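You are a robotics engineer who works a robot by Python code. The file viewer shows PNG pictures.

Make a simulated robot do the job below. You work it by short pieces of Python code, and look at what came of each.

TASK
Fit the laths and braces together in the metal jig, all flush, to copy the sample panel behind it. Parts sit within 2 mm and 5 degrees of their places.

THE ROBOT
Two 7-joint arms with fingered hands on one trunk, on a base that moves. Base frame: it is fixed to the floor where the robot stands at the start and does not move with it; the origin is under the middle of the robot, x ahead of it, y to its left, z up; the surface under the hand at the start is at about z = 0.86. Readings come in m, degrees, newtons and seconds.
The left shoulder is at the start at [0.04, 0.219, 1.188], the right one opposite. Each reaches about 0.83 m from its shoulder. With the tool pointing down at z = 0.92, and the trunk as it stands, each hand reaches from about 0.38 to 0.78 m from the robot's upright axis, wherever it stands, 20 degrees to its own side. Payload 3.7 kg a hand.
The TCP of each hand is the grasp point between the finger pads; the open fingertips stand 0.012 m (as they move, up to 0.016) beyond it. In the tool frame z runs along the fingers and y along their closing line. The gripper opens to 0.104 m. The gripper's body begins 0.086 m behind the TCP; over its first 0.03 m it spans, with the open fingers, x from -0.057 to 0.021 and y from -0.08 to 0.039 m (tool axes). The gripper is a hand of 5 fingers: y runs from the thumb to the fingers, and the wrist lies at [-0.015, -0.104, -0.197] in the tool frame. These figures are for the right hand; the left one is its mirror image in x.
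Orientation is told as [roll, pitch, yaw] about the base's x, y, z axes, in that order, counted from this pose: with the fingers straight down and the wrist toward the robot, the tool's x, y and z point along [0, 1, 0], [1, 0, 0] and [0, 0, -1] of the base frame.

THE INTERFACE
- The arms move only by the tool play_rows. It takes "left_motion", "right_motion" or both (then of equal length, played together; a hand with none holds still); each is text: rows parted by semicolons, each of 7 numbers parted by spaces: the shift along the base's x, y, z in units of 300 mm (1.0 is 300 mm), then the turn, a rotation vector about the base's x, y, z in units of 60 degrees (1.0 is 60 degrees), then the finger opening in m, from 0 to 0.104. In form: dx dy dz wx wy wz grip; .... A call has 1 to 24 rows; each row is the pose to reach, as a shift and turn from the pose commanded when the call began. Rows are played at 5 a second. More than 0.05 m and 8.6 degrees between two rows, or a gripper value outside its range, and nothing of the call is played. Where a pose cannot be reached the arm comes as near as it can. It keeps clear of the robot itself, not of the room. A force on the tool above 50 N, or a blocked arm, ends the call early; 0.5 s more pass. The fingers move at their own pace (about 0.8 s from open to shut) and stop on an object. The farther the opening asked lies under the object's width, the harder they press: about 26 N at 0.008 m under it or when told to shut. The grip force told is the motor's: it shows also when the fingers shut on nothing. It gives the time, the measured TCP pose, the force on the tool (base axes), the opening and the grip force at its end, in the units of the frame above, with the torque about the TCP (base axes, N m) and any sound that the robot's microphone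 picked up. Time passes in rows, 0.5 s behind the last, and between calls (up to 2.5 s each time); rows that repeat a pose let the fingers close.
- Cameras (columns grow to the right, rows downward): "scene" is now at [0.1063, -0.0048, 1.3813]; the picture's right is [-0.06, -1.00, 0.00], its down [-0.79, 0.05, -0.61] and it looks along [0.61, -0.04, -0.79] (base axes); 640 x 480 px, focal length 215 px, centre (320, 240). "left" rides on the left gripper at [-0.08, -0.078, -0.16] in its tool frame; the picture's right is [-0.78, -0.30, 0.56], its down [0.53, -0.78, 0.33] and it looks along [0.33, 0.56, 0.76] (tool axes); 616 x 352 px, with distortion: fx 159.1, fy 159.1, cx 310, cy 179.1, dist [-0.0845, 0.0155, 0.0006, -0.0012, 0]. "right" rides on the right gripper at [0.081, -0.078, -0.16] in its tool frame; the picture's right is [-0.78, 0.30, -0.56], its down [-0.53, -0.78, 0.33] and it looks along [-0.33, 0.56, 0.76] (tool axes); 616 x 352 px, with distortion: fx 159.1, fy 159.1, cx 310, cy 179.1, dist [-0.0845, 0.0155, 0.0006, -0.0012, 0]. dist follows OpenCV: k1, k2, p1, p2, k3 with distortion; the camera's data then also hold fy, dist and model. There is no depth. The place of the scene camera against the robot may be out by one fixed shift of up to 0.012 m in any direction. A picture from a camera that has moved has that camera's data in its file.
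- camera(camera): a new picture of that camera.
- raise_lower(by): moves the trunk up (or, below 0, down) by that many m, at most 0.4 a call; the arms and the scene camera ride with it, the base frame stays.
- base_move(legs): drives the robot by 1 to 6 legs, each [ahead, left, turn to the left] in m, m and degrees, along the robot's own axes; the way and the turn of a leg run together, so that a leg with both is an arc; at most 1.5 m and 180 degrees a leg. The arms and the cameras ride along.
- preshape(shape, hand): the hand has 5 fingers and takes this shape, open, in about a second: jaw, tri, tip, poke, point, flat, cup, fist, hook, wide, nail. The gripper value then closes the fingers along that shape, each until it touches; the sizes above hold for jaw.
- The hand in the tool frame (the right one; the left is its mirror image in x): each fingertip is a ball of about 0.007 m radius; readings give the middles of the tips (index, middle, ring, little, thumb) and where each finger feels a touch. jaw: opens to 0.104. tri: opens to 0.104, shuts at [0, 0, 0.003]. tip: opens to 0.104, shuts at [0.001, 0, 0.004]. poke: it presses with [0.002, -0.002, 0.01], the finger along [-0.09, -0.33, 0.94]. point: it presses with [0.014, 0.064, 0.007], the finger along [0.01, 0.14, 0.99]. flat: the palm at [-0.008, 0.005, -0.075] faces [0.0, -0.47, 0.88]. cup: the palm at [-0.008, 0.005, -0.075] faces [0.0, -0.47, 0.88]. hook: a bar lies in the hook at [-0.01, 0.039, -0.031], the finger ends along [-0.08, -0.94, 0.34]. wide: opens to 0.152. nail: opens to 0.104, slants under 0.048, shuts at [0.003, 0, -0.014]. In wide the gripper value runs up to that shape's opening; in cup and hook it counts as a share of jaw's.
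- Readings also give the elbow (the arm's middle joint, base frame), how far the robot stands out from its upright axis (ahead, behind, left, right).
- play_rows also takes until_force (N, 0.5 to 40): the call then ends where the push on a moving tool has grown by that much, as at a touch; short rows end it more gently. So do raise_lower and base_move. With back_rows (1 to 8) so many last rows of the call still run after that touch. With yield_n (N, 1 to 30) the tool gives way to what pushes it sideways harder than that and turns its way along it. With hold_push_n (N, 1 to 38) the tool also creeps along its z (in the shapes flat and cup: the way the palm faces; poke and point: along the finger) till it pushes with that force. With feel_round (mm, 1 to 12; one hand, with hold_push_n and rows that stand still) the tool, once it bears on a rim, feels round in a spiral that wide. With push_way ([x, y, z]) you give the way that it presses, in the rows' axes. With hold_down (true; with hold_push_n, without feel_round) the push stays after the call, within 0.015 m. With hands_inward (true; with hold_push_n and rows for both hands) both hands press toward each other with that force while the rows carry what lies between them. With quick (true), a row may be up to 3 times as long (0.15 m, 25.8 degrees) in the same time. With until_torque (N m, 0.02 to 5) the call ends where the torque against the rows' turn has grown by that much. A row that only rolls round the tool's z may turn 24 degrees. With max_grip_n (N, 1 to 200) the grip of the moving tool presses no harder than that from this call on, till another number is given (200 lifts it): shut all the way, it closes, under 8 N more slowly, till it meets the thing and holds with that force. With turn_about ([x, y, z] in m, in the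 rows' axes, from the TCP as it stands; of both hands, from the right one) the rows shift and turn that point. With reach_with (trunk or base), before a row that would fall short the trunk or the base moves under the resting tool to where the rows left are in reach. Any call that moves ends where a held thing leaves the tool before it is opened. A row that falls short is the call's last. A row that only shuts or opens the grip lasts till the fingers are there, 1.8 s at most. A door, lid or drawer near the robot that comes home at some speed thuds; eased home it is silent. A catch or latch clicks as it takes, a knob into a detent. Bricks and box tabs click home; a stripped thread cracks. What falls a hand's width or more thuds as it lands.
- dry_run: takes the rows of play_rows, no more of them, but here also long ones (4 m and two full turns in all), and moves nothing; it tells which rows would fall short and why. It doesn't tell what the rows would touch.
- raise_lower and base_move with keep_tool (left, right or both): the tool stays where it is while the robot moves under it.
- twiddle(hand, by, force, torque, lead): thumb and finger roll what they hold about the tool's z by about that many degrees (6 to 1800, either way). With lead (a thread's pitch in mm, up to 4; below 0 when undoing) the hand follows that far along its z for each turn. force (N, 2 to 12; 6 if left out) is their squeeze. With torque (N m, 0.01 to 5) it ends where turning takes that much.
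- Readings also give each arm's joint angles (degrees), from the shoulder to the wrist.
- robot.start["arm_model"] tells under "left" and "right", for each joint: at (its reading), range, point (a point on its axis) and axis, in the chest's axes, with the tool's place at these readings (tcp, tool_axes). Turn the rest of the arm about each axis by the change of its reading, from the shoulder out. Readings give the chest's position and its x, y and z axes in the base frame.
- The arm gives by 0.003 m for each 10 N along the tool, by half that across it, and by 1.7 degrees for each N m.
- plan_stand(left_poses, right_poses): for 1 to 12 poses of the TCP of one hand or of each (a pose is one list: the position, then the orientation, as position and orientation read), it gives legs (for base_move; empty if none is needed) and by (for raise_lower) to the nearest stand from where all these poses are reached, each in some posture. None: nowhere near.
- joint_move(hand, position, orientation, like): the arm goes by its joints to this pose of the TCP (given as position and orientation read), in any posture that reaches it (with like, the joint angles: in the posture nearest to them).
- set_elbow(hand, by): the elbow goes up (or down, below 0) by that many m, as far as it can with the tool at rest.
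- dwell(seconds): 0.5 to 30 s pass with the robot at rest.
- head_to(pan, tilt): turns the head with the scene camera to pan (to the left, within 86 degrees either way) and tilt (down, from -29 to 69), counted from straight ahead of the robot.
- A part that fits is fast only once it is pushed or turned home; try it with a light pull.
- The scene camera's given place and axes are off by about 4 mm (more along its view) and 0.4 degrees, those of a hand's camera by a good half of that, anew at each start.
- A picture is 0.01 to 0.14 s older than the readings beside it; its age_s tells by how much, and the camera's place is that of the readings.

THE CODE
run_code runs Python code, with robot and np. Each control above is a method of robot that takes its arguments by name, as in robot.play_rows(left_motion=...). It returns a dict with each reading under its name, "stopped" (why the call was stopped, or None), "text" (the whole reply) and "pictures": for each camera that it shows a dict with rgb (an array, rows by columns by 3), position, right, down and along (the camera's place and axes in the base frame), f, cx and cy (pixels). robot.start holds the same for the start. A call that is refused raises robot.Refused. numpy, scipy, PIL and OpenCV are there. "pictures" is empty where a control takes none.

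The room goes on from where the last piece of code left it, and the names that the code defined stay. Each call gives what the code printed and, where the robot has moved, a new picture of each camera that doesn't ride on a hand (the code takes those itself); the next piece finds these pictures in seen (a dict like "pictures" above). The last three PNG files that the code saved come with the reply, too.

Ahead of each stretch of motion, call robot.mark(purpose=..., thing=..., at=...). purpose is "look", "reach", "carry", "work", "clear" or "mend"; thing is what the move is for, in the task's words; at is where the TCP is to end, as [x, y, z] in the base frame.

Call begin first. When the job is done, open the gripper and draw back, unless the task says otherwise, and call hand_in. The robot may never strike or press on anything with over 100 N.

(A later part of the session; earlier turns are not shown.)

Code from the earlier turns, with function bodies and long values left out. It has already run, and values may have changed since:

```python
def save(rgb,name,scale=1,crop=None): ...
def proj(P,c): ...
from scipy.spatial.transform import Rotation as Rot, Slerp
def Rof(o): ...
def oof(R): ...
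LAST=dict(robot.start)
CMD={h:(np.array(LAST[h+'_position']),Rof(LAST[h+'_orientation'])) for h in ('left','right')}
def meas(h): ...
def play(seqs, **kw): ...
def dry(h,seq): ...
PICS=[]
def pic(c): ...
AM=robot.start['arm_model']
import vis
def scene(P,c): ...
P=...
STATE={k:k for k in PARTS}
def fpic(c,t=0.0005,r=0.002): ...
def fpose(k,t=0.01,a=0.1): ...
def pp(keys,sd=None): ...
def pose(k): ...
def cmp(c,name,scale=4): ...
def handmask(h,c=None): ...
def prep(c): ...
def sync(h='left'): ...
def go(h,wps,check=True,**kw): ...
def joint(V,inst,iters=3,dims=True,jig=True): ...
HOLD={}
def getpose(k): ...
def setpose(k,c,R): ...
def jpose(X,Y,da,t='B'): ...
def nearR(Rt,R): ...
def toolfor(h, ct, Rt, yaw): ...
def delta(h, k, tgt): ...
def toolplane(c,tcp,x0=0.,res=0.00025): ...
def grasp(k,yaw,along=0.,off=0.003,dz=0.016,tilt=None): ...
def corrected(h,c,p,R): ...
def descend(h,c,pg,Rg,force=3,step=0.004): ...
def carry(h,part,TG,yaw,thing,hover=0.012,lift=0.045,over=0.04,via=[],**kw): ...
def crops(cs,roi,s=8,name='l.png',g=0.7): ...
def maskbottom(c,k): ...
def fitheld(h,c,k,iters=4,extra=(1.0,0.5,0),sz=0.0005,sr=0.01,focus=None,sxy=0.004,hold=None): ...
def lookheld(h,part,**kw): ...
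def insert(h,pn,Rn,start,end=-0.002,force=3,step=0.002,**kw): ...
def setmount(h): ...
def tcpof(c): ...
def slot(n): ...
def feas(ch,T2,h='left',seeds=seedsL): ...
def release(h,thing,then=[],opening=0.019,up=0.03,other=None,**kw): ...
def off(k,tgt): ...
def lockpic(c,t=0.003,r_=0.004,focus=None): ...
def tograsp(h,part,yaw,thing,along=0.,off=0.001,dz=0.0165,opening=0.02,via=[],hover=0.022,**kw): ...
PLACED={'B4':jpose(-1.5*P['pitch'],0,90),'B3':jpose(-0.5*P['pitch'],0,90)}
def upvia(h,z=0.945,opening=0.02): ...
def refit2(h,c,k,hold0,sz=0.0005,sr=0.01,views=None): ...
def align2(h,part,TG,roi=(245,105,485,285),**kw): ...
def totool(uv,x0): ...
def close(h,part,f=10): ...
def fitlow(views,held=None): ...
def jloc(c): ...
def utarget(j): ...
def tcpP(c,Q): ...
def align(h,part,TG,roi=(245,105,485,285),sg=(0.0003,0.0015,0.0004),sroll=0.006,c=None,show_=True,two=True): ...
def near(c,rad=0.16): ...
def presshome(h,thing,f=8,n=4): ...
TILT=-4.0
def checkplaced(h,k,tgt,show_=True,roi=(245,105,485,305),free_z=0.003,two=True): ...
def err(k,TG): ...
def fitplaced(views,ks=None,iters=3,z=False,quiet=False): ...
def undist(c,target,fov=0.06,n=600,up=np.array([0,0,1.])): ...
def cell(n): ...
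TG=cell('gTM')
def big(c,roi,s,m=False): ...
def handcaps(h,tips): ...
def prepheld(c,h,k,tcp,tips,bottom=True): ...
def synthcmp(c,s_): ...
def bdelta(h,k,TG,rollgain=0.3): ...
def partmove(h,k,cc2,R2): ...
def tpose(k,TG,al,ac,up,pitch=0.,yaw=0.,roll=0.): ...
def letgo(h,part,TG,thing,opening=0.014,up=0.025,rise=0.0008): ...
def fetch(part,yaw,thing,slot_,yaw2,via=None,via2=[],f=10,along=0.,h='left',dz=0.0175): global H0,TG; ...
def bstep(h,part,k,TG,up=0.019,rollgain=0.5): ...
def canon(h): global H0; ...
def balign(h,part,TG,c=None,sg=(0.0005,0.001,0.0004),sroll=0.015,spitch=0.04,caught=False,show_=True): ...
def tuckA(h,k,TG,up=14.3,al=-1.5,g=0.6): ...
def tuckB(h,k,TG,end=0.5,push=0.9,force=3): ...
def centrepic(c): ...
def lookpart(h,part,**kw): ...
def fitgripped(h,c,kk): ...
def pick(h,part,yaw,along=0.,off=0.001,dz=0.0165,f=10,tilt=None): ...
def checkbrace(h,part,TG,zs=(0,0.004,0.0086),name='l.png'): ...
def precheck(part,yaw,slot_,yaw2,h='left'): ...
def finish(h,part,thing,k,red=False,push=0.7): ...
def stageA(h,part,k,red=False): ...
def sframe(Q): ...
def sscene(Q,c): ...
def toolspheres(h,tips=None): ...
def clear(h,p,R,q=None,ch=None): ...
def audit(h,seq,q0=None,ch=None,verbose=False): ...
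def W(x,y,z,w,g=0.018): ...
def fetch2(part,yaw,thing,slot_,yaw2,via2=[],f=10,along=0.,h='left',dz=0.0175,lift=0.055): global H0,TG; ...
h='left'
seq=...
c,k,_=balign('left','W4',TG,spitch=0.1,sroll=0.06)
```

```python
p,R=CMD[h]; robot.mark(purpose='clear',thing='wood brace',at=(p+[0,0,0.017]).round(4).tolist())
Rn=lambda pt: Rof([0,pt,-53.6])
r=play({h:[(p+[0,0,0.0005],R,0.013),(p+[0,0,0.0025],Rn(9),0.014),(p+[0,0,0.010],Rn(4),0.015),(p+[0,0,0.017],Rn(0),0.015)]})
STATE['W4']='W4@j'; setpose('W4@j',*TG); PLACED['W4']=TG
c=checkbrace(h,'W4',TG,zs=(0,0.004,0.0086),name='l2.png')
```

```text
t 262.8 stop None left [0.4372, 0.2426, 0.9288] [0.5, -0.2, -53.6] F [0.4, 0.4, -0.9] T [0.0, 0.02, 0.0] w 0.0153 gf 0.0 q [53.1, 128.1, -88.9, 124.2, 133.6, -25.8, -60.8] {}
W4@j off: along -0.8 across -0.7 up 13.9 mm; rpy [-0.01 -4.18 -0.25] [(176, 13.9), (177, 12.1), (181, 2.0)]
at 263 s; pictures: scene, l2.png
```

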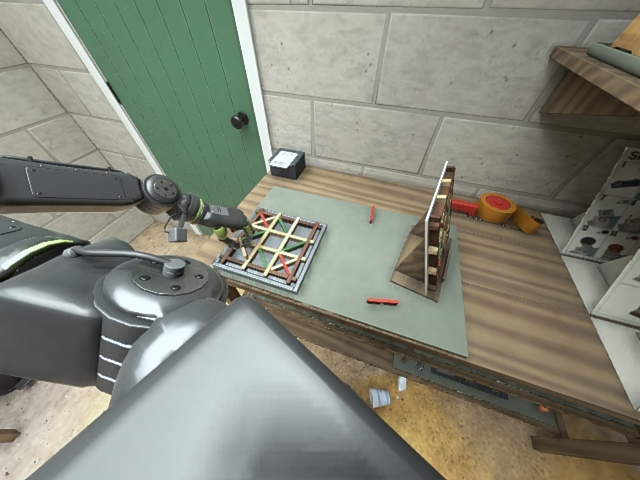

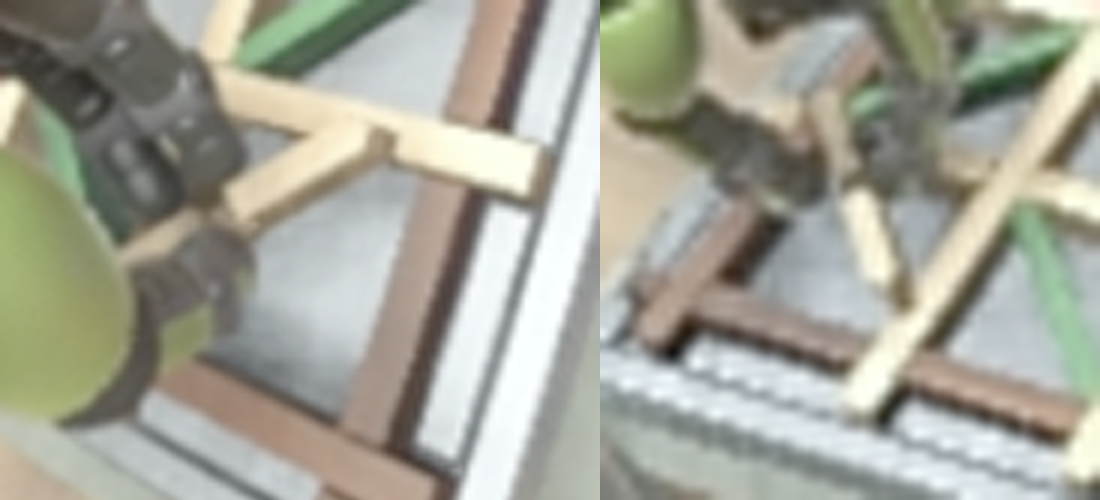

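```python
s_=c['partner']; k='W4@j'; print(LAST['left_touch'],np.array(LAST['left_fingertips']).round(4))
res=[]; Rt=nearR(TG[1],tcpof(c)[1])
for up in (12,18,24):
  for ac in (0,5):
    for ro in (0,-15):
        setpose(k,TG[0]+Rt@np.array([0,ac,up])/1000,Rt@Rot.from_euler('x',ro,degrees=True).as_matrix())
        for v in(c,s_): prepheld(v,h,k,tcpof(c),c['tips'])
        vis.NOISE=20.
        vis.fit([c,s_],P,scene,{**fpose(k,0.01,0.2),k+'_z':0.01,k+'_p':0.2,k+'_r':0.3},iters=8,extra=[1.5,1,0.6,0.3,0],focus={k},gain=1.1,verbose=False); vis.NOISE=40.
        res.append((c['last']['cost']+s_['last']['cost'],getpose(k),err(k,TG)))
res.sort(key=lambda a:a[0])
for a in res[:6]: print(round(a[0]),a[2][0].round(1),a[2][1].round(1))
setpose(k,*res[0][1]); uv=proj(getpose(k)[0],vis.fixed(s_,P)).round().astype(int)
save(np.concatenate([vis.overlay(c,P,scene,(280,170,370,245),6),vis.overlay(s_,P,scene,(uv[0]-22,uv[1]-22,uv[0]+23,uv[1]+23),10,col=(255,0,255))],1),'l.png')
save(np.concatenate([big(c,(285,175,365,240),9)[:580],big(s_,(uv[0]-15,uv[1]-15,uv[0]+14,uv[1]+14),20)],1),'l2.png')
```

```text
[[-0.007, 0.0002, 0.0041], [0.0095, 0.0004, 0.005], None, None, [0.0008, -0.0063, 0.0034]] [[-0.0089  0.0137  0.004 ]
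 [ 0.0087  0.0134  0.0043]
 [ 0.0246 -0.0075 -0.0569]
 [ 0.0365 -0.0077 -0.0612]
 [ 0.0009 -0.0156  0.0016]]
206 [-0.  -3.9 21.3] [ 6.7 -3.3  0.4]
229 [-3.1 -1.7 14.3] [-2.3  4.1 -6.2]
236 [-2.9 -1.8 13.6] [-1.1  4.2 -6.1]
237 [-0.1 -2.5  9.7] [ 2.2 15.3 -9.8]
238 [-2.6 -1.9 12.9] [-0.5  3.9 -5.6]
241 [-1.3 -2.  10.3] [ 1.8 15.2 -8.9]
at 263 s; pictures: l.png, l2.png
```

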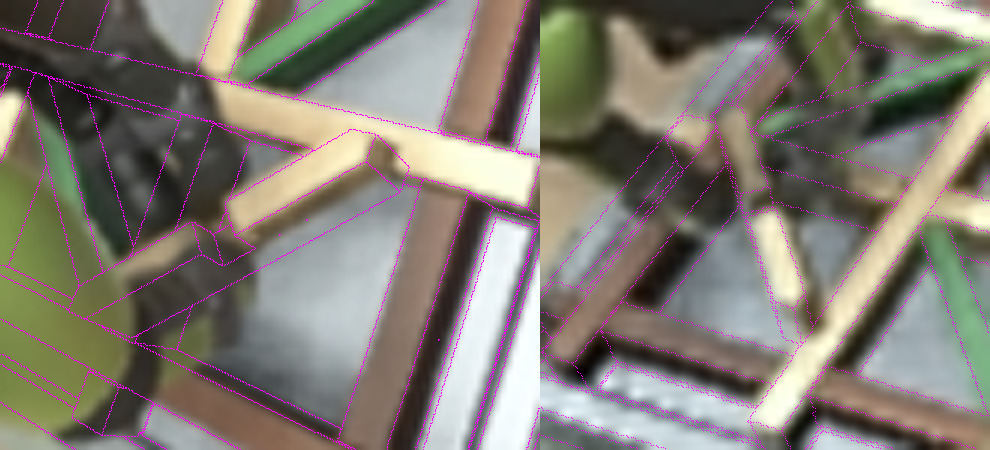

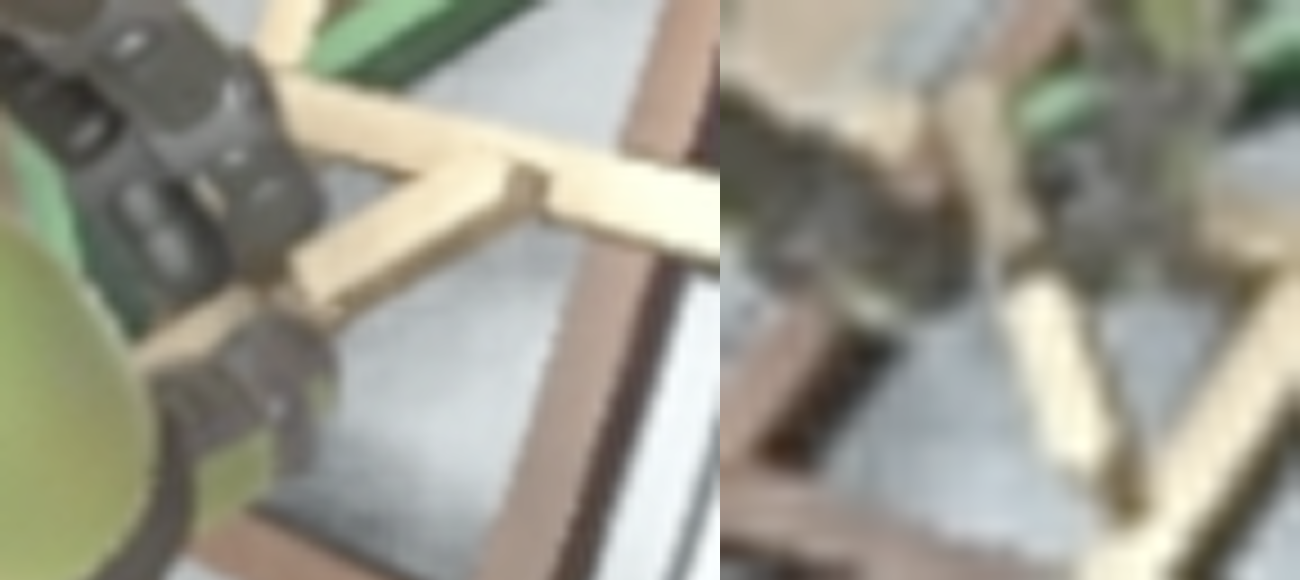

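```python
c2=prep(pic('left')); s2=prep(pic('scene'))
save(np.concatenate([big(c2,(285,175,365,240),9)[:580],big(s2,(uv[0]-15,uv[1]-15,uv[0]+14,uv[1]+14),20)],1),'l2.png')
print(r['text'])
```

```text
time_s: 262.8
left_position: [0.4372, 0.2426, 0.9288]
left_orientation: [0.5, -0.2, -53.6]
left_wrist_force: [0.4, 0.4, -0.9]
left_ft_torque: [0.0, 0.02, 0.0]
left_width: 0.0153
left_finger_force: 0.0
left_shape: tri
left_fingertips: [[-0.0089, 0.0137, 0.004], [0.0087, 0.0134, 0.0043], [0.0246, -0.0075, -0.0569], [0.0365, -0.0077, -0.0612], [0.0009, -0.0156, 0.0016]]
left_joint angles: [53.1, 128.1, -88.9, 124.2, 133.6, -25.8, -60.8]
left_elbow: [0.1626, 0.4175, 1.2956]
right_position: [0.2061, -0.4791, 1.1726]
right_orientation: [-0.2, -0.1, -30.3]
right_wrist_force: [0.5, 0.3, -0.3]
right_ft_torque: [-0.01, -0.03, 0.02]
right_width: 0.0819
right_finger_force: 0.0
right_shape: jaw
right_fingertips: [[0.0051, 0.0466, 0.0037], [-0.0116, 0.0467, 0.0033], [-0.0272, 0.0473, 0.0004], [-0.043, 0.0486, -0.0151], [0.0001, -0.0481, 0.0032]]
right_joint angles: [90.2, 67.3, -47.2, 127.4, -96.0, 104.7, -125.8]
right_elbow: [-0.0911, -0.5778, 1.2041]
left joints allow a turn about the tool's z of: [180.0, -50.0]
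trunk travel left (down, up): [-0.424, 0.047]
robot x, y, heading: [0.012, -0.0503, -30.3]
stands out: [0.456, 0.327, 0.579, 0.58]
chest position: [0.0108, -0.051, 1.1877]
chest axes: [[0.866, -0.5001, 0.0004], [0.5001, 0.866, -0.0004], [-0.0001, 0.0006, 1.0]]
head pan, tilt: [39.9, 50.0]
stops so far: 1, the hardest at 56 N
at 263 s; pictures: l2.png
```

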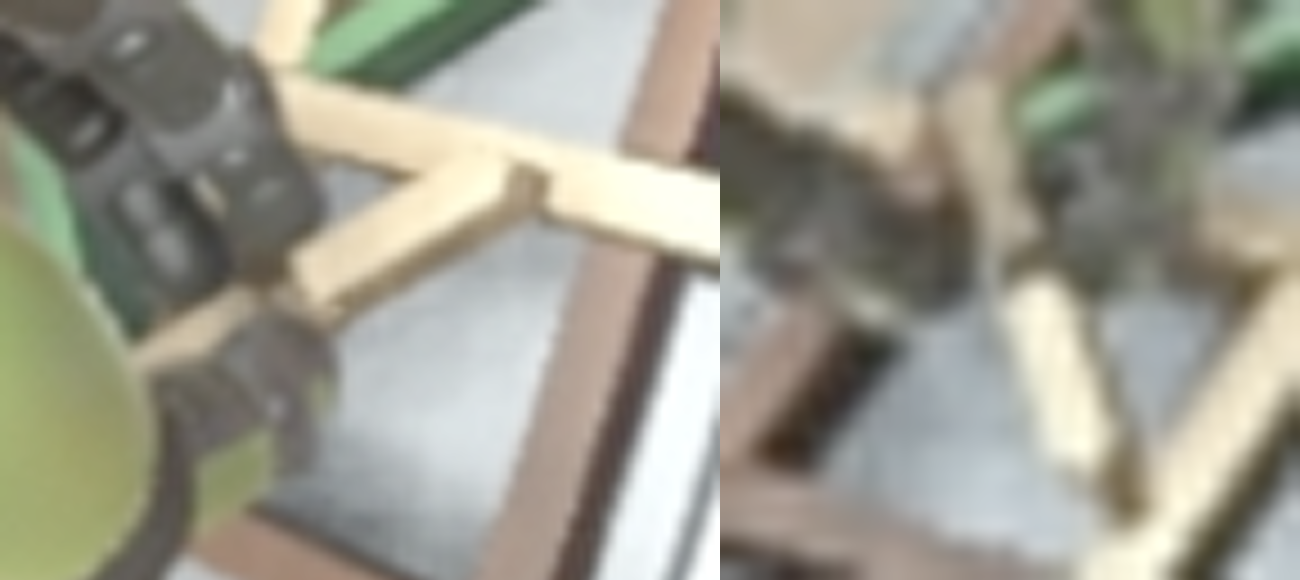

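```python
res=[]; Rt=nearR(TG[1],tcpof(c)[1])
for up in (17.3,22,28):
  for ac in (-3,-6,-9):
    for ro in (0,-12,-22):
        setpose(k,TG[0]+Rt@np.array([0,ac,up])/1000,Rt@Rot.from_euler('x',ro,degrees=True).as_matrix())
        for v in(c,s_): prepheld(v,h,k,tcpof(c),c['tips'])
        vis.NOISE=20.
        vis.fit([c,s_],P,scene,{**fpose(k,0.01,0.2),k+'_z':0.01,k+'_p':0.2,k+'_r':0.3},iters=8,extra=[1.5,1,0.6,0.3,0],focus={k},gain=1.1,verbose=False); vis.NOISE=40.
        res.append((c['last']['cost']+s_['last']['cost'],getpose(k),err(k,TG),c['last']['cost']))
res.sort(key=lambda a:a[0])
for a in res[:8]: print(round(a[0]),round(a[3]),a[2][0].round(1),a[2][1].round(1))
setpose(k,*res[0][1]); uv=proj(getpose(k)[0],vis.fixed(s_,P)).round().astype(int)
p,R=tcpof(c); print('in tool',(R.T@(getpose(k)[0]-p)*1000).round(1),'held was',(HOLD[h][0]*1000).round(1),Rot.from_matrix(HOLD[h][1].T@R.T@getpose(k)[1]).as_rotvec(degrees=True).round(1))
save(np.concatenate([vis.overlay(c,P,scene,(280,170,370,245),6),vis.overlay(s_,P,scene,(uv[0]-22,uv[1]-22,uv[0]+23,uv[1]+23),10,col=(255,0,255))],1),'l.png')
```

```text
145 54 [ 0.3 -7.1 19.4] [-8.1 -1.3 -0.5]
148 53 [ 0.3 -7.1 19.4] [-8.2 -1.3 -0.5]
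148 56 [ 0.3 -7.1 19.4] [-8.2 -1.2 -0.5]
150 55 [ 0.3 -7.1 19.3] [-8.1 -1.3 -0.5]
150 57 [ 0.3 -7.1 19.3] [-8.1 -1.2 -0.5]
150 56 [ 0.3 -7.1 19.3] [-8.2 -1.2 -0.5]
150 55 [ 0.3 -7.1 19.4] [-8.2 -1.3 -0.5]
150 56 [ 0.3 -7.1 19.3] [-8.1 -1.3 -0.5]
in tool [-0.8  3.  16. ] held was [-1.  -3.8  8.7] [ 3.3 -2.3  0.8]
at 263 s; pictures: l.png
```

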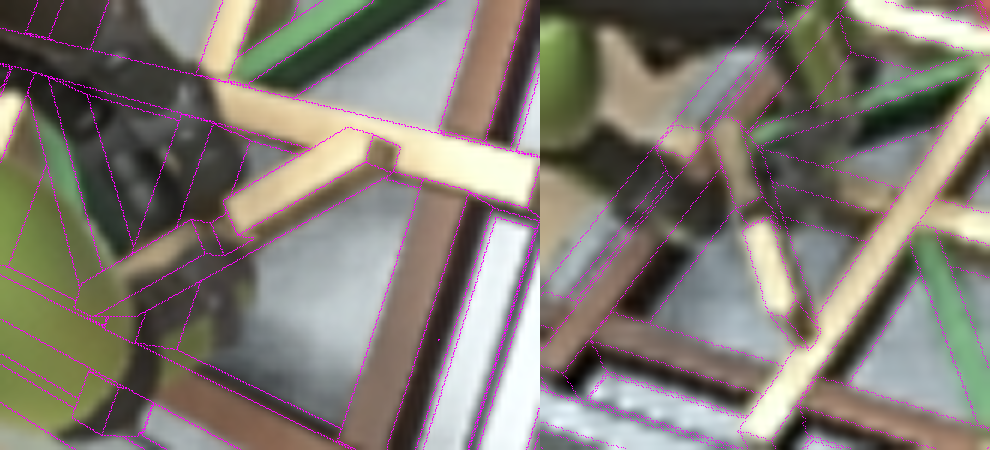

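```python
free=getpose(k); ims=[]
for up,ro in ((17.3,0),(17.3,-8),(19.4,-8),(22,-10)):
    best=None
    for ac in (-5,-7,-9):
        setpose(k,TG[0]+Rt@np.array([0,ac,up])/1000,Rt@Rot.from_euler('x',ro,degrees=True).as_matrix())
        for v in(c,s_): prepheld(v,h,k,tcpof(c),c['tips'])
        vis.NOISE=20.
        vis.fit([c,s_],P,scene,{**fpose(k,0.01,0.2)},iters=8,extra=[1.5,1,0.6,0.3,0],focus={k},gain=1.1,verbose=False); vis.NOISE=40.
        a=(c['last']['cost']+s_['last']['cost'],getpose(k),err(k,TG),c['last']['cost'])
        if best is None or a[0]<best[0]: best=a
    print(round(best[0]),round(best[3]),best[2][0].round(1),best[2][1].round(1)); setpose(k,*best[1])
    ims.append(np.concatenate([vis.overlay(c,P,scene,(295,180,355,230),8),vis.overlay(s_,P,scene,(uv[0]-12,uv[1]-15,uv[0]+12,uv[1]+10),16,col=(255,0,255))],1))
save(np.concatenate(ims[:1]+ims[2:3],0),'l.png')
```

```text
185 82 [ 0.9 -7.  17.3] [ 0.   0.  -1.6]
164 57 [ 0.8 -8.  17.3] [-8.   0.1 -1. ]
153 56 [ 0.  -7.1 19.4] [-8.   0.1 -0.9]
177 58 [-0.9 -6.1 22. ] [-10.    0.1  -0.9]
at 263 s; pictures: l.png
```

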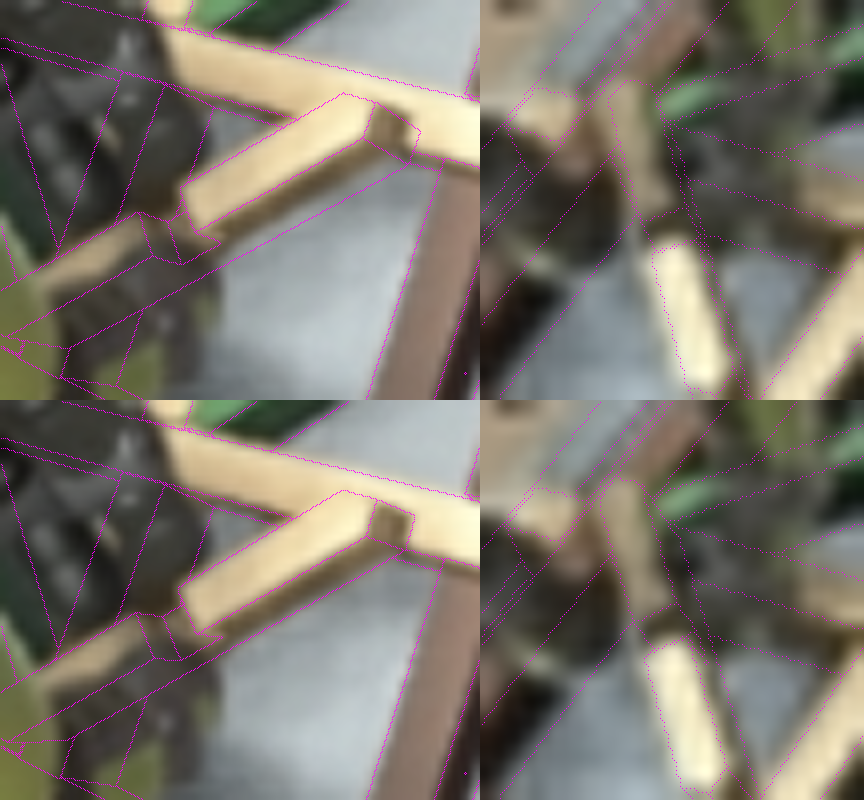

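```python
setpose(k,TG[0]+Rt@np.array([0.5,-9.0,17.3])/1000,Rt); cc,RR=getpose(k)
yaw=np.degrees(np.arctan2(Rt[1,0],Rt[0,0]))+90; yaw+=180*np.round((-54-yaw)/180); Rg=Rof([0,TILT,yaw]); F=Rof([0,0,yaw])
pg=cc+[0,0,0.0089]; p,R=meas(h); print((R.T@(pg-p)*1000).round(1),yaw, (CMD[h][0]-p).round(4))
robot.mark(purpose='mend',thing='wood brace',at=pg.round(4).tolist())
ph=np.r_[pg[:2],p[2]-0.001]
r=play({h:[((p+ph)/2,Rof([0,-2,yaw]),0.0185),(ph,Rg,0.0185)]})
c=prep(pic(h)); s_=prep(pic('scene')); foc={v for v in c['state'].values() if '@j' in v}-{k}; c['partner']=s_
for v in(c,s_): vis.fit([v],P,scene,fpic(v,0.001,0.003),iters=4,extra=[1,0.5,0],focus=foc,gain=1.2,verbose=False)
def freefit(c,s_,k,inits,h='left'):
    res=[]
    for al,ac,up,ro in inits:
        setpose(k,TG[0]+Rt@np.array([al,ac,up])/1000,Rt@Rot.from_euler('x',ro,degrees=True).as_matrix())
        for v in(c,s_): prepheld(v,h,k,tcpof(c),c['tips'])
        vis.NOISE=20.
        vis.fit([c,s_],P,scene,{**fpose(k,0.01,0.2),k+'_z':0.002,k+'_p':0.02,k+'_r':0.3},iters=8,extra=[1.5,1,0.6,0.3,0],focus={k},gain=1.1,verbose=False); vis.NOISE=40.
        res.append((c['last']['cost']+s_['last']['cost'],getpose(k),err(k,TG),c['last']['cost']))
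    res.sort(key=lambda a:a[0])
    for a in res[:3]: print(round(a[0]),round(a[3]),a[2][0].round(1),a[2][1].round(1))
    setpose(k,*res[0][1]); uv=proj(getpose(k)[0],vis.fixed(s_,P)).round().astype(int)
    save(np.concatenate([vis.overlay(c,P,scene,(280,170,370,245),6),vis.overlay(s_,P,scene,(uv[0]-22,uv[1]-22,uv[0]+23,uv[1]+23),10,col=(255,0,255))],1),'l.png')
freefit(c,s_,k,[(0,ac,17.3,ro) for ac in(-7,-10) for ro in(0,-8)])
```

```text
[-0.6  4.2  9.7] -54.04608903525525 [-0.0002 -0.0008 -0.0008]
t 263.7 stop None left [0.4396, 0.2403, 0.9283] [0.6, -4.0, -54.0] F [-0.2, 1.0, 0.3] T [-0.01, 0.01, -0.04] w 0.0194 gf 0.0 q [59.9, 128.6, -94.0, 123.4, 136.3, -26.9, -66.1] {}
151 46 [ 0.2 -8.3 18.6] [-0.7 -0.8 -0. ]
151 48 [ 0.2 -8.2 18.7] [-0.7 -0.7 -0.1]
156 52 [ 0.2 -8.3 18.7] [-0.7 -0.7 -0.1]
at 264 s; pictures: scene, l.png
```

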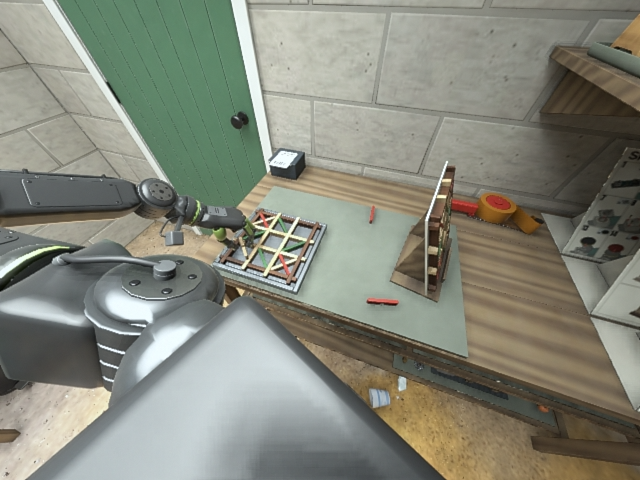

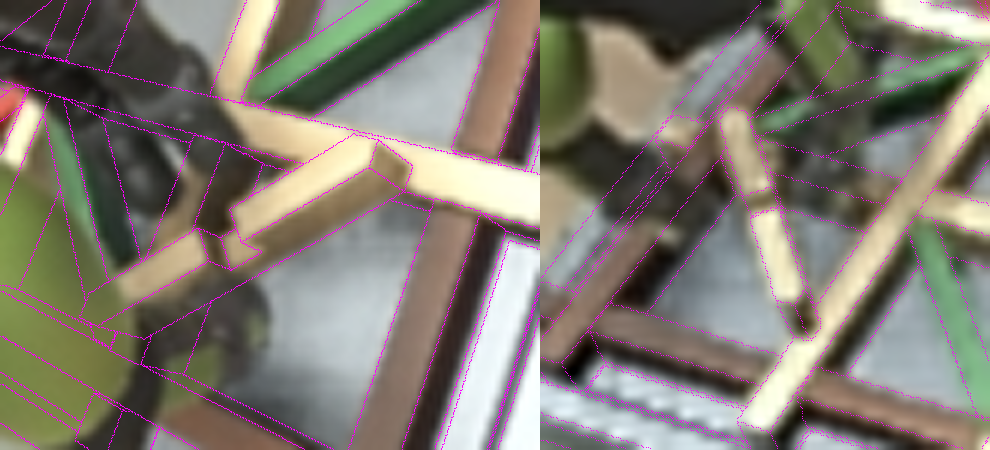

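```python
cc,RR=getpose(k); F=Rof([0,0,yaw]); pg=cc+F[:,1]*0.0012+[0,0,0.0083]
p_,R_=corrected(h,c,pg,Rg); print((p_-CMD[h][0]).round(4),p_.round(4))
r=descend(h,c,pg,Rg); assert not r['stopped']
close(h,'W4',10)
c=pic(h); c['id']=len(PICS)-1; kk='W4@h%d'%c['id']; STATE['W4']=kk; s_=pic('scene'); c['partner']=s_; prep(s_)
H0=HOLD[h]; print((H0[0]*1000).round(1))
c,k,_=balign(h,'W4',TG,c=c,sroll=0.2,sg=(0.001,0.002,0.001))
```

```text
[ 0.0001 -0.002  -0.0082] [0.4394 0.2369 0.9196]
t 264.8 stop None left [0.4395, 0.2375, 0.9202] [-0.1, -4.2, -53.9] F [0.2, 0.4, 0.1] T [-0.05, -0.03, 0.0] w 0.0194 gf 0.0 q [60.7, 127.4, -95.8, 122.9, 136.4, -26.2, -66.6] {}
t 265.9 stop None left [0.4394, 0.2374, 0.9204] [-0.2, -4.2, -53.9] F [-0.3, -0.5, -0.4] T [-0.02, -0.05, -0.02] w 0.0036 gf 10.0 q [60.7, 127.4, -95.7, 122.9, 136.4, -26.3, -66.6] {'left_mean force': [0.19, -0.11, 0.1], 'left_touch': [[-0.0091, 0.0035, 0.0041], [0.0079, 0.001, 0.0044], None, None, [-0.0014, -0.0055, 0.0026]], 'right_mean force': [-0.06, -0.14, 0.11]}
[ 0.6 -1.5  8.7]
W4@h204 cost [73, 111] [66, 120] pic [-0.7, -0.1, 0.8, 0.2, 1.6, -2.5] slip [-0.7 -1.2 -0.9] turn [-3.2  0.8  4.7] near tip over top 1.9
part off target: along -0.5 across -8.0 up 19.0 mm; roll,pitch,yaw [-3.88  0.17  4.52]
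at 266 s; pictures: scene, l.png
```

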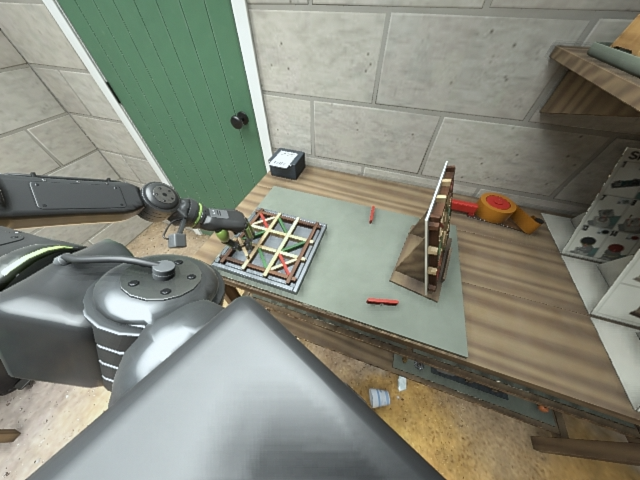

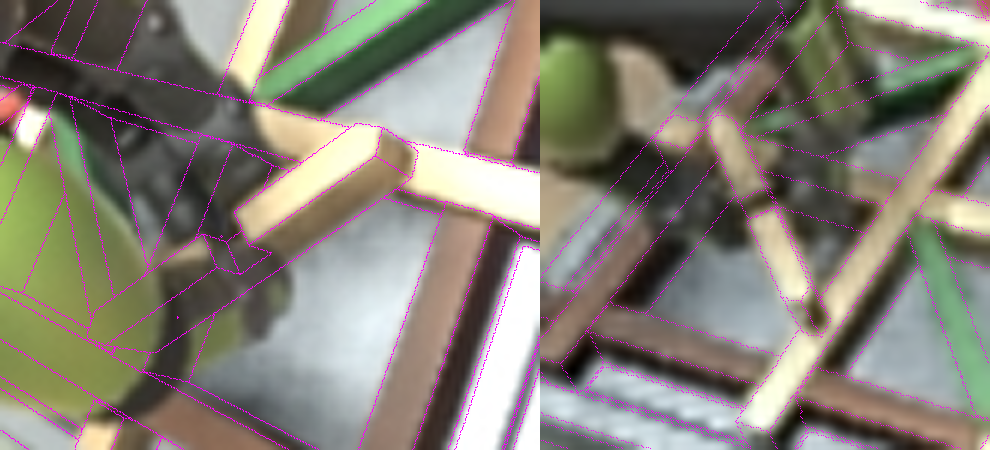

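```python
H0=HOLD[h]; d,w=err(k,TG)
seq=[(*partmove(h,k,*tpose(k,TG,al,ac,z,0,yw,ro)),0) for al,ac,z,yw,ro in((d[0],d[1]*0.9,21.6,4,-3.6),(-0.9,d[1]*0.35,22.2,1.5,-2.3),(-1.2,0,21.3,0,-1.2))]
robot.mark(purpose='mend',thing='wood brace',at=(seq[-1][0]-[0,0,0.02]).round(4).tolist())
r=play({h:seq})
c,k,_=balign(h,'W4',TG,sroll=0.1)
```

```text
t 267.1 stop None left [0.4339, 0.2429, 0.9221] [0.0, -1.3, -58.5] F [-1.4, -0.4, 0.0] T [-0.02, -0.02, -0.02] w 0.0035 gf 7.2 q [59.2, 127.0, -93.0, 121.7, 134.8, -31.1, -67.4] {'left_touch': [[-0.0094, 0.0035, 0.0039], [0.0076, 0.0005, 0.0027], None, None, [-0.0011, -0.0065, 0.0028]]}
W4@h206 cost [59, 111] [50, 110] pic [0.3, 1.5, -0.4, 1.6, 1.0, -2.6] slip [-0.3 -0.6  0.3] turn [-1.7 -1.9  8.2] near tip over top 2.3
part off target: along -0.6 across 0.8 up 20.7 mm; roll,pitch,yaw [-2.67 -1.92  8.12]
at 267 s; pictures: scene, l.png
```

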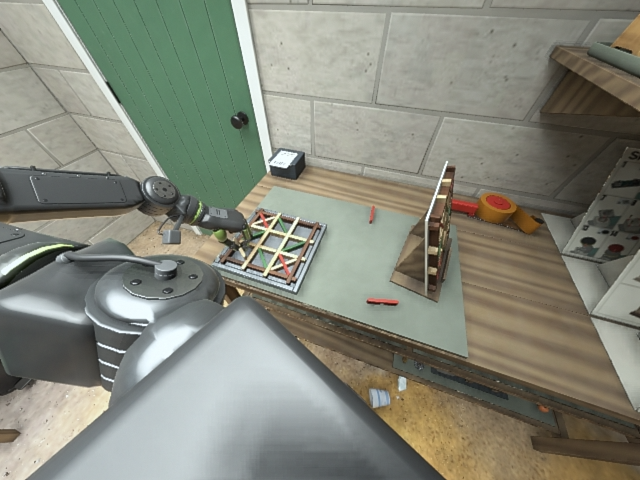

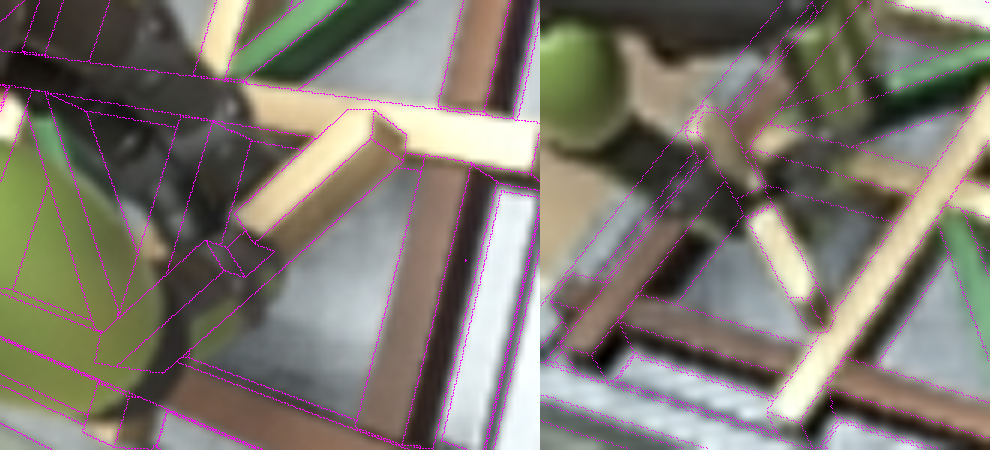

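```python
c,k,_=balign(h,'W4',TG,sroll=0.1); print(c.keys()); print(np.array(c['tips']).round(4))
```

```text
W4@h208 cost [70, 110] [59, 99] pic [0.2, 1.1, -0.3, 2.8, 0.6, -2.0] slip [-0.3 -0.7  0.1] turn [-2.1 -2.4  8.2] near tip over top 2.3
part off target: along -0.6 across 0.8 up 21.0 mm; roll,pitch,yaw [-2.97 -2.53  8.17]
dict_keys(['position', 'right', 'down', 'along', 'f', 'cx', 'cy', 'fy', 'dist', 'model', 'age_s', 'rgb', 'name', 'tcp', 'cmd', 'id', 'partner', 'state', 'mask', 'tips', 'soft', 'last', 'heldk', 'tile'])
[[-0.0077  0.0086  0.0041]
 [ 0.0083  0.005   0.0022]
 [ 0.0247 -0.0055 -0.0644]
 [ 0.037  -0.0062 -0.0694]
 [ 0.0003 -0.0089  0.0021]]
at 267 s; pictures: l.png
```

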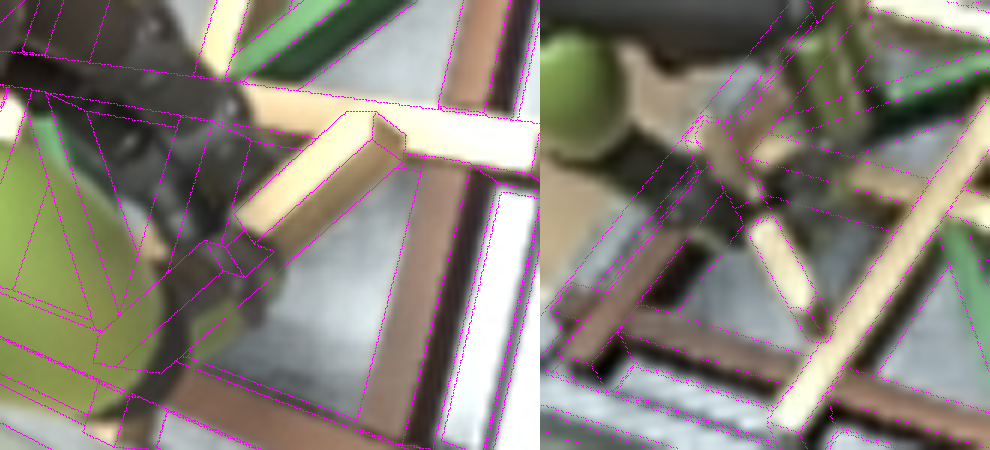

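```python
H0=HOLD[h]; d,w=err(k,TG)
seq=[(*partmove(h,k,*tpose(k,TG,al,ac,z,pt,yw,ro)),0) for al,ac,z,pt,yw,ro in((-0.9,0.4,21.0,-1.5,4,-2),(-1.3,0,20.5,-0.5,0,-1))]
print(dry(h,seq)[:60])
r=play({h:seq}); print(np.array(LAST['left_fingertips'])[[0,1,4]])
c,k,_=balign(h,'W4',TG,sroll=0.1)
```

```text
every row is in reach
left fingertips at the last pose, as n
t 268.0 stop None left [0.4336, 0.242, 0.9208] [-2.1, 0.3, -66.6] F [0.4, 0.1, 0.4] T [0.01, 0.02, 0.0] w 0.0035 gf 6.8 q [59.9, 123.7, -91.0, 118.0, 135.0, -39.8, -71.1] {'left_touch': [[-0.0104, 0.0042, 0.0043], [0.0076, 0.0, 0.0027], None, None, [-0.0011, -0.0064, 0.003]]}
[[-0.0077  0.0086  0.0041]
 [ 0.0083  0.005   0.0022]
 [ 0.0003 -0.0089  0.0021]]
W4@h210 cost [53, 112] [57, 96] pic [0.3, 1.1, -0.6, 0.4, 1.5, -0.8] slip [-0.2 -0.2 -0.1] turn [0.3 0.3 0.3] near tip over top 2.8
part off target: along -1.9 across -0.5 up 20.4 mm; roll,pitch,yaw [-0.91 -0.47  0.3 ]
at 268 s; pictures: scene, l.png
```

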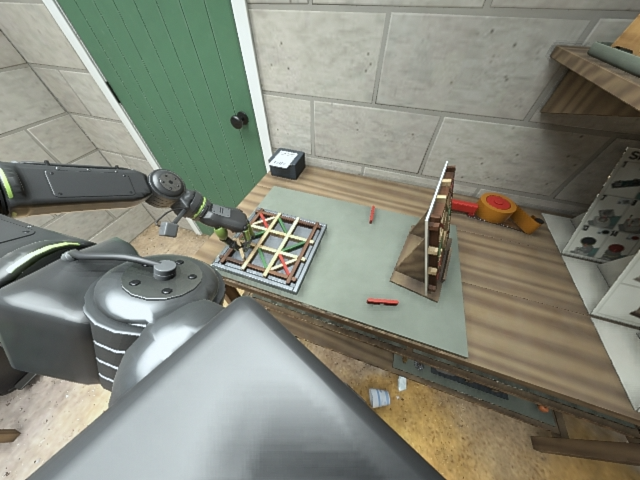

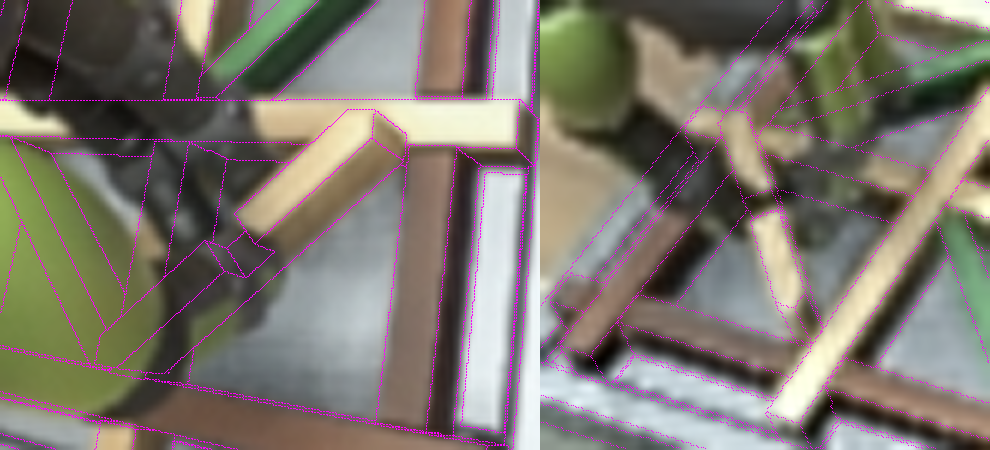

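```python
r=tuckA('left',k,TG,g=0.8,up=14.0,al=-1.6)
c,k,_=balign('left','W4',TG,caught=True,sroll=0.05)
```

```text
t 269.3 stop None left [0.434, 0.2414, 0.9151] [-2.6, 0.3, -67.1] F [0.9, 0.6, 0.7] T [-0.02, 0.06, 0.01] w 0.0035 gf 6.9 q [60.3, 122.8, -92.0, 116.9, 135.4, -40.3, -72.1] {'left_touch': [[-0.0108, 0.0038, 0.0037], [0.0083, -0.0005, 0.0032], None, None, [-0.0009, -0.0058, 0.0016]]}
W4@h212 cost [54, 110] [59, 102] pic [-0.3, -0.0, 0.2, 1.7, 0.2, -2.3] slip [-0.  -0.   0.3] turn [0.5 4.8 1. ] near tip over top 0.9
part off target: along -1.5 across 0.0 up 15.0 mm; roll,pitch,yaw [-0.51  4.71  0.46]
at 269 s; pictures: scene, l.png
```

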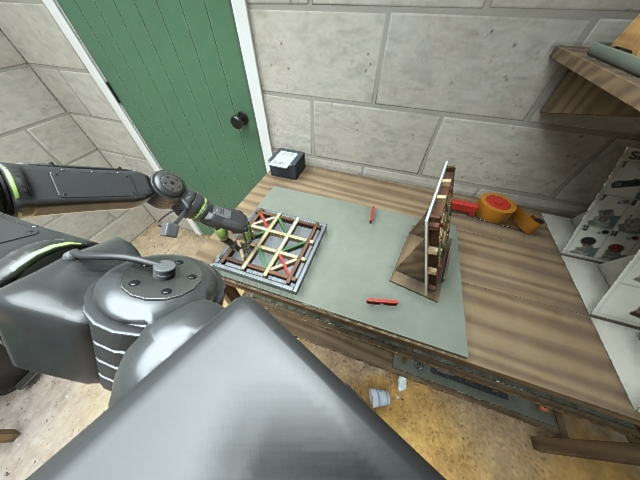

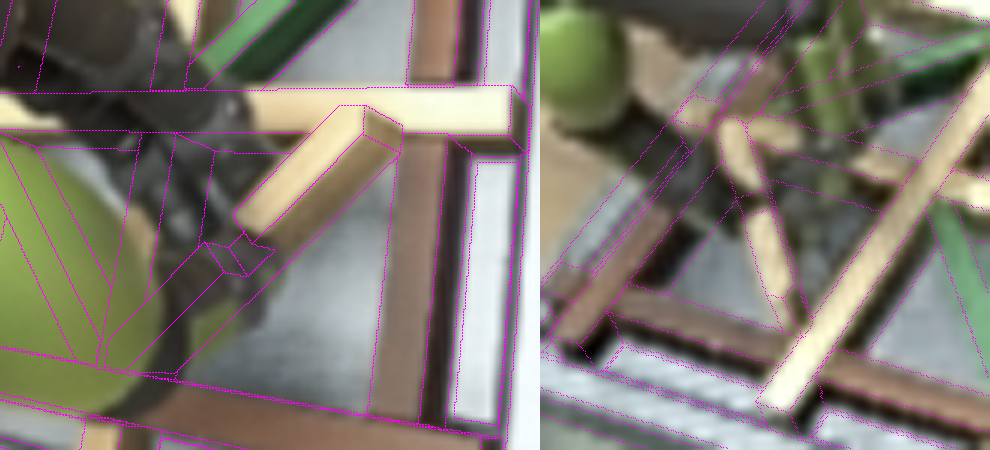

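```python
def tuckC(h,k,TG,end=0.5,push=0.9,force=3,p0=3.3):
    d,w=err(k,TG); pt=min(w[1],p0); z0=d[2]+(w[1]-pt)*0.66; ro=w[0]
    zs=[z0,z0-1.0,z0-2.8]+list(np.linspace(z0-2.8,end,max(1,int(np.ceil((z0-2.8-end)/2.5)))+1)[1:])
    al=[push,push,push*0.7]+[push*0.3]*(len(zs)-3); ps=[pt,pt*0.9,pt*0.6]+[pt*0.4]*(len(zs)-3)
    return play({h:[(*partmove(h,k,*tpose(k,TG,a,0,z,p_,w[2]*0.3,ro)),0) for a,z,p_ in zip(al,zs,ps)]},until_force=force)
robot.mark(purpose='work',thing='wood brace',at=(CMD[h][0]-[0,0,0.014]).round(4).tolist())
r=tuckC('left',k,TG,end=0.8,push=1.0)
c,k,_=balign('left','W4',TG,spitch=0.1,sroll=0.06)
```

```text
t 271.2 stop None left [0.4347, 0.2431, 0.9016] [0.8, 0.9, -67.1] F [-0.4, 1.4, 2.5] T [-0.03, -0.02, -0.01] w 0.0035 gf 7.3 q [60.0, 122.5, -94.5, 118.7, 132.3, -34.6, -72.8] {'left_touch': [[-0.0086, 0.0036, 0.0036], [0.0086, -0.0004, 0.0031], None, None, [-0.0005, -0.0065, 0.0028]]}
W4@h214 cost [61, 113] [51, 122] pic [0.6, -0.2, 1.5, 1.5, 1.5, -0.9] slip [ 0.  -0.3  0. ] turn [-0.1  4.2  0.2] near tip over top -15.9
part off target: along 0.1 across 0.4 up 0.9 mm; roll,pitch,yaw [-1.29  0.59 -0.35]
at 271 s; pictures: scene, l.png
```

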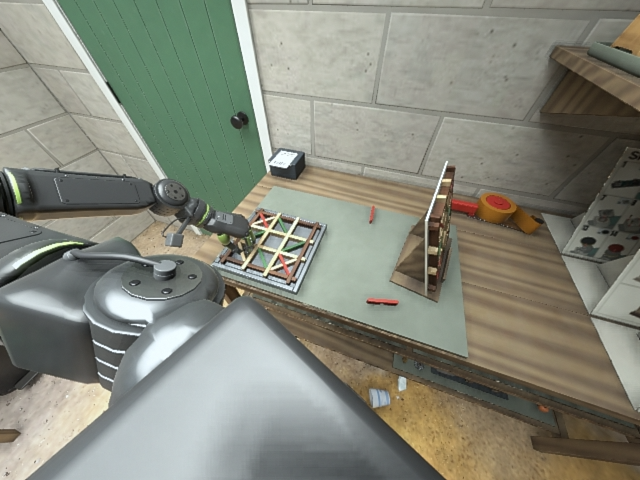

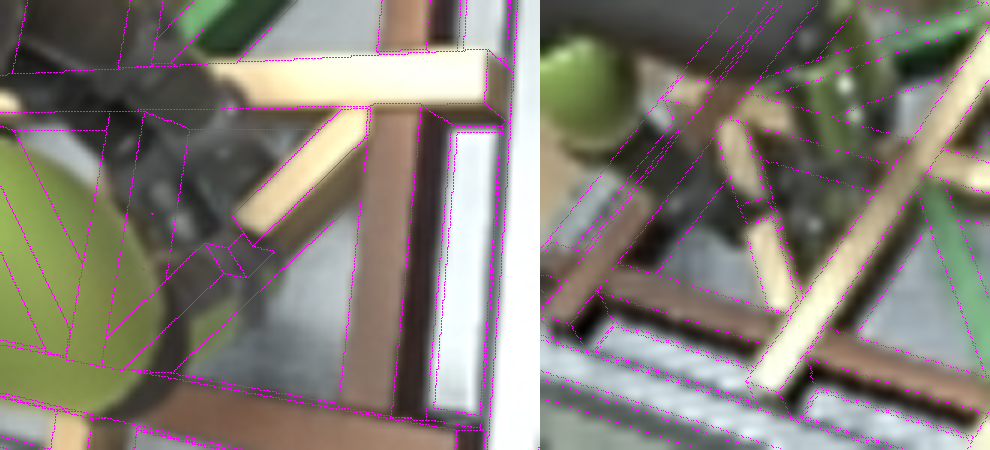

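```python
def letgo(h,part,TG,thing,opening=0.014,up=0.025,rise=0.0008):
    p,R=CMD[h]; robot.mark(purpose='clear',thing=thing,at=(p+[0,0,up]).round(4).tolist())
    r=play({h:[(p+[0,0,z],R,opening) for z in(rise,rise+0.0006,rise+0.0015,rise+0.004,0.013,up)]})
    STATE[part]=part+'@j'; setpose(part+'@j',*TG); PLACED[part]=TG; return r
letgo(h,'W4',TG,'wood brace',opening=0.014,up=0.025,rise=0.001)
c=checkbrace(h,'W4',TG,zs=(0,0.004,0.0086),name='l2.png')
```

```text
t 272.8 stop None left [0.434, 0.2423, 0.9252] [1.1, 1.4, -67.2] F [-0.4, -0.2, -0.4] T [0.01, -0.01, -0.02] w 0.0143 gf 0.1 q [57.3, 125.0, -88.8, 120.3, 133.2, -37.1, -70.8] {}
W4@j off: along -0.1 across -0.2 up 0.9 mm; rpy [-0.    0.34  0.58] [(112, 0.9), (114, 0.9), (115, 0.9)]
at 273 s; pictures: scene, l2.png
```

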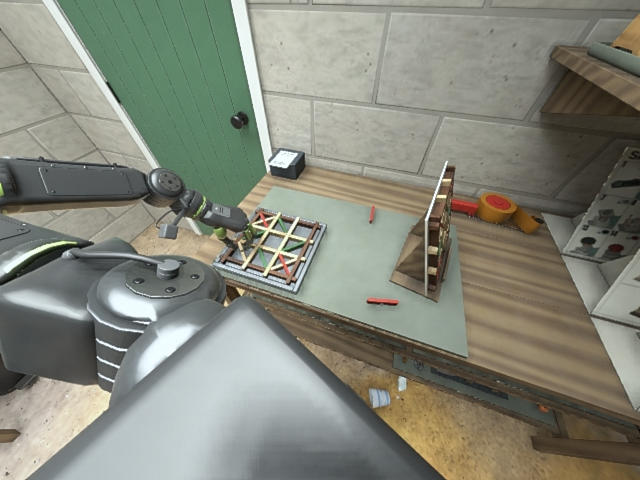

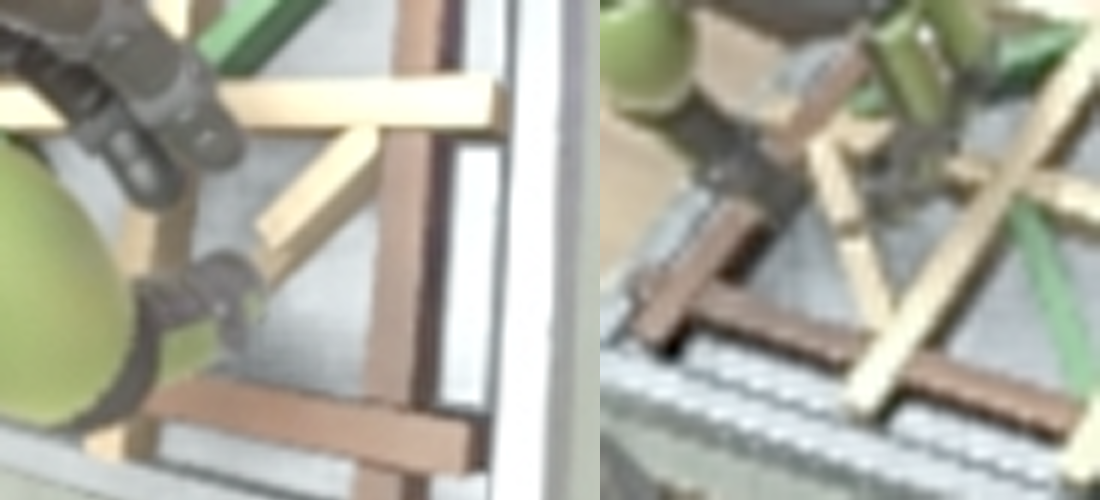

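```python
print({k:(np.round(v,3).tolist() if hasattr(v,'shape') else v) for k,v in AM['left'].items()})
for i in (108,113,120,125,130,135,140,145,150,155,160,165):
    v=PICS[i]; print(i,v['name'],v['tcp'][0].round(3),oof(v['tcp'][1]).round())
```

```text
{'at': [89.06, 48.57, -61.12, 120.15, 68.34, -100.46, 63.24], 'range': [[-66.0, 170.0], [-23.0, 147.0], [-147.0, 147.0], [2.0, 144.0], [-164.0, 164.0], [-115.0, 115.0], [-172.0, 172.0]], 'point': [[0.0372, 0.1505, 0.0007], [0.0372, 0.219, 0.0007], [0.1002, 0.2904, -0.0002], [0.2604, 0.4453, 0.0072], [0.3011, 0.3702, 0.0507], [0.3491, 0.1954, 0.1331], [0.3824, 0.1953, 0.0893]], 'axis': [[0.0, -1.0, -0.0001], [0.0141, -0.0001, 0.9999], [-0.6617, -0.7497, 0.0092], [0.3498, -0.3196, -0.8806], [-0.2412, 0.8776, -0.4143], [-0.7122, -0.45, -0.5387], [-0.6045, 0.003, 0.7966]], 'slides': [False, False, False, False, False, False, False], 'tcp': [0.4542, 0.1798, -0.0637], 'tool_axes': [[0.002, 1.0, -0.0023], [1.0, -0.002, 0.0033], [0.0033, -0.0023, -1.0]], 'A': [[0.0, -1.0, -0.0], [0.014, -0.0, 1.0], [-0.662, -0.75, 0.009], [0.35, -0.32, -0.881], [-0.241, 0.878, -0.414], [-0.712, -0.45, -0.539], [-0.604, 0.003, 0.797]], 'P': [[0.037, 0.15, 0.001], [0.037, 0.219, 0.001], [0.1, 0.29, -0.0], [0.26, 0.445, 0.007], [0.301, 0.37, 0.051], [0.349, 0.195, 0.133], [0.382, 0.195, 0.089]], 'lo': [-66.0, -23.0, -147.0, 2.0, -164.0, -115.0, -172.0], 'hi': [170.0, 147.0, 147.0, 144.0, 164.0, 115.0, 172.0], 'R': [[0.002, 1.0, 0.003], [1.0, -0.002, -0.002], [-0.002, 0.003, -1.0]]}
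108 left [0.739 0.202 0.893] [ 1. -5. -4.]
113 left [0.568 0.224 0.917] [ 1. -4. 32.]
120 left [0.732 0.074 0.889] [-0. -4.  5.]
125 left [0.563 0.224 0.914] [  1.  -4. -59.]
130 left [0.672 0.005 0.889] [   0.   -4. -103.]
135 left [0.5   0.237 0.901] [   0.   -4. -142.]
140 left [ 0.626 -0.135  0.889] [  0.  -4. -95.]
145 left [0.41  0.114 0.902] [  -2.   -2. -141.]
150 left [ 0.426 -0.13   0.89 ] [   0.   -4. -115.]
155 left [0.479 0.104 0.902] [   3.   -4. -137.]
160 left [ 0.395 -0.042  0.891] [ -0.  -4. -95.]
165 left [0.414 0.115 0.915] [  1.  -4. -55.]
at 273 s; pictures: none, as the robot has not moved
```

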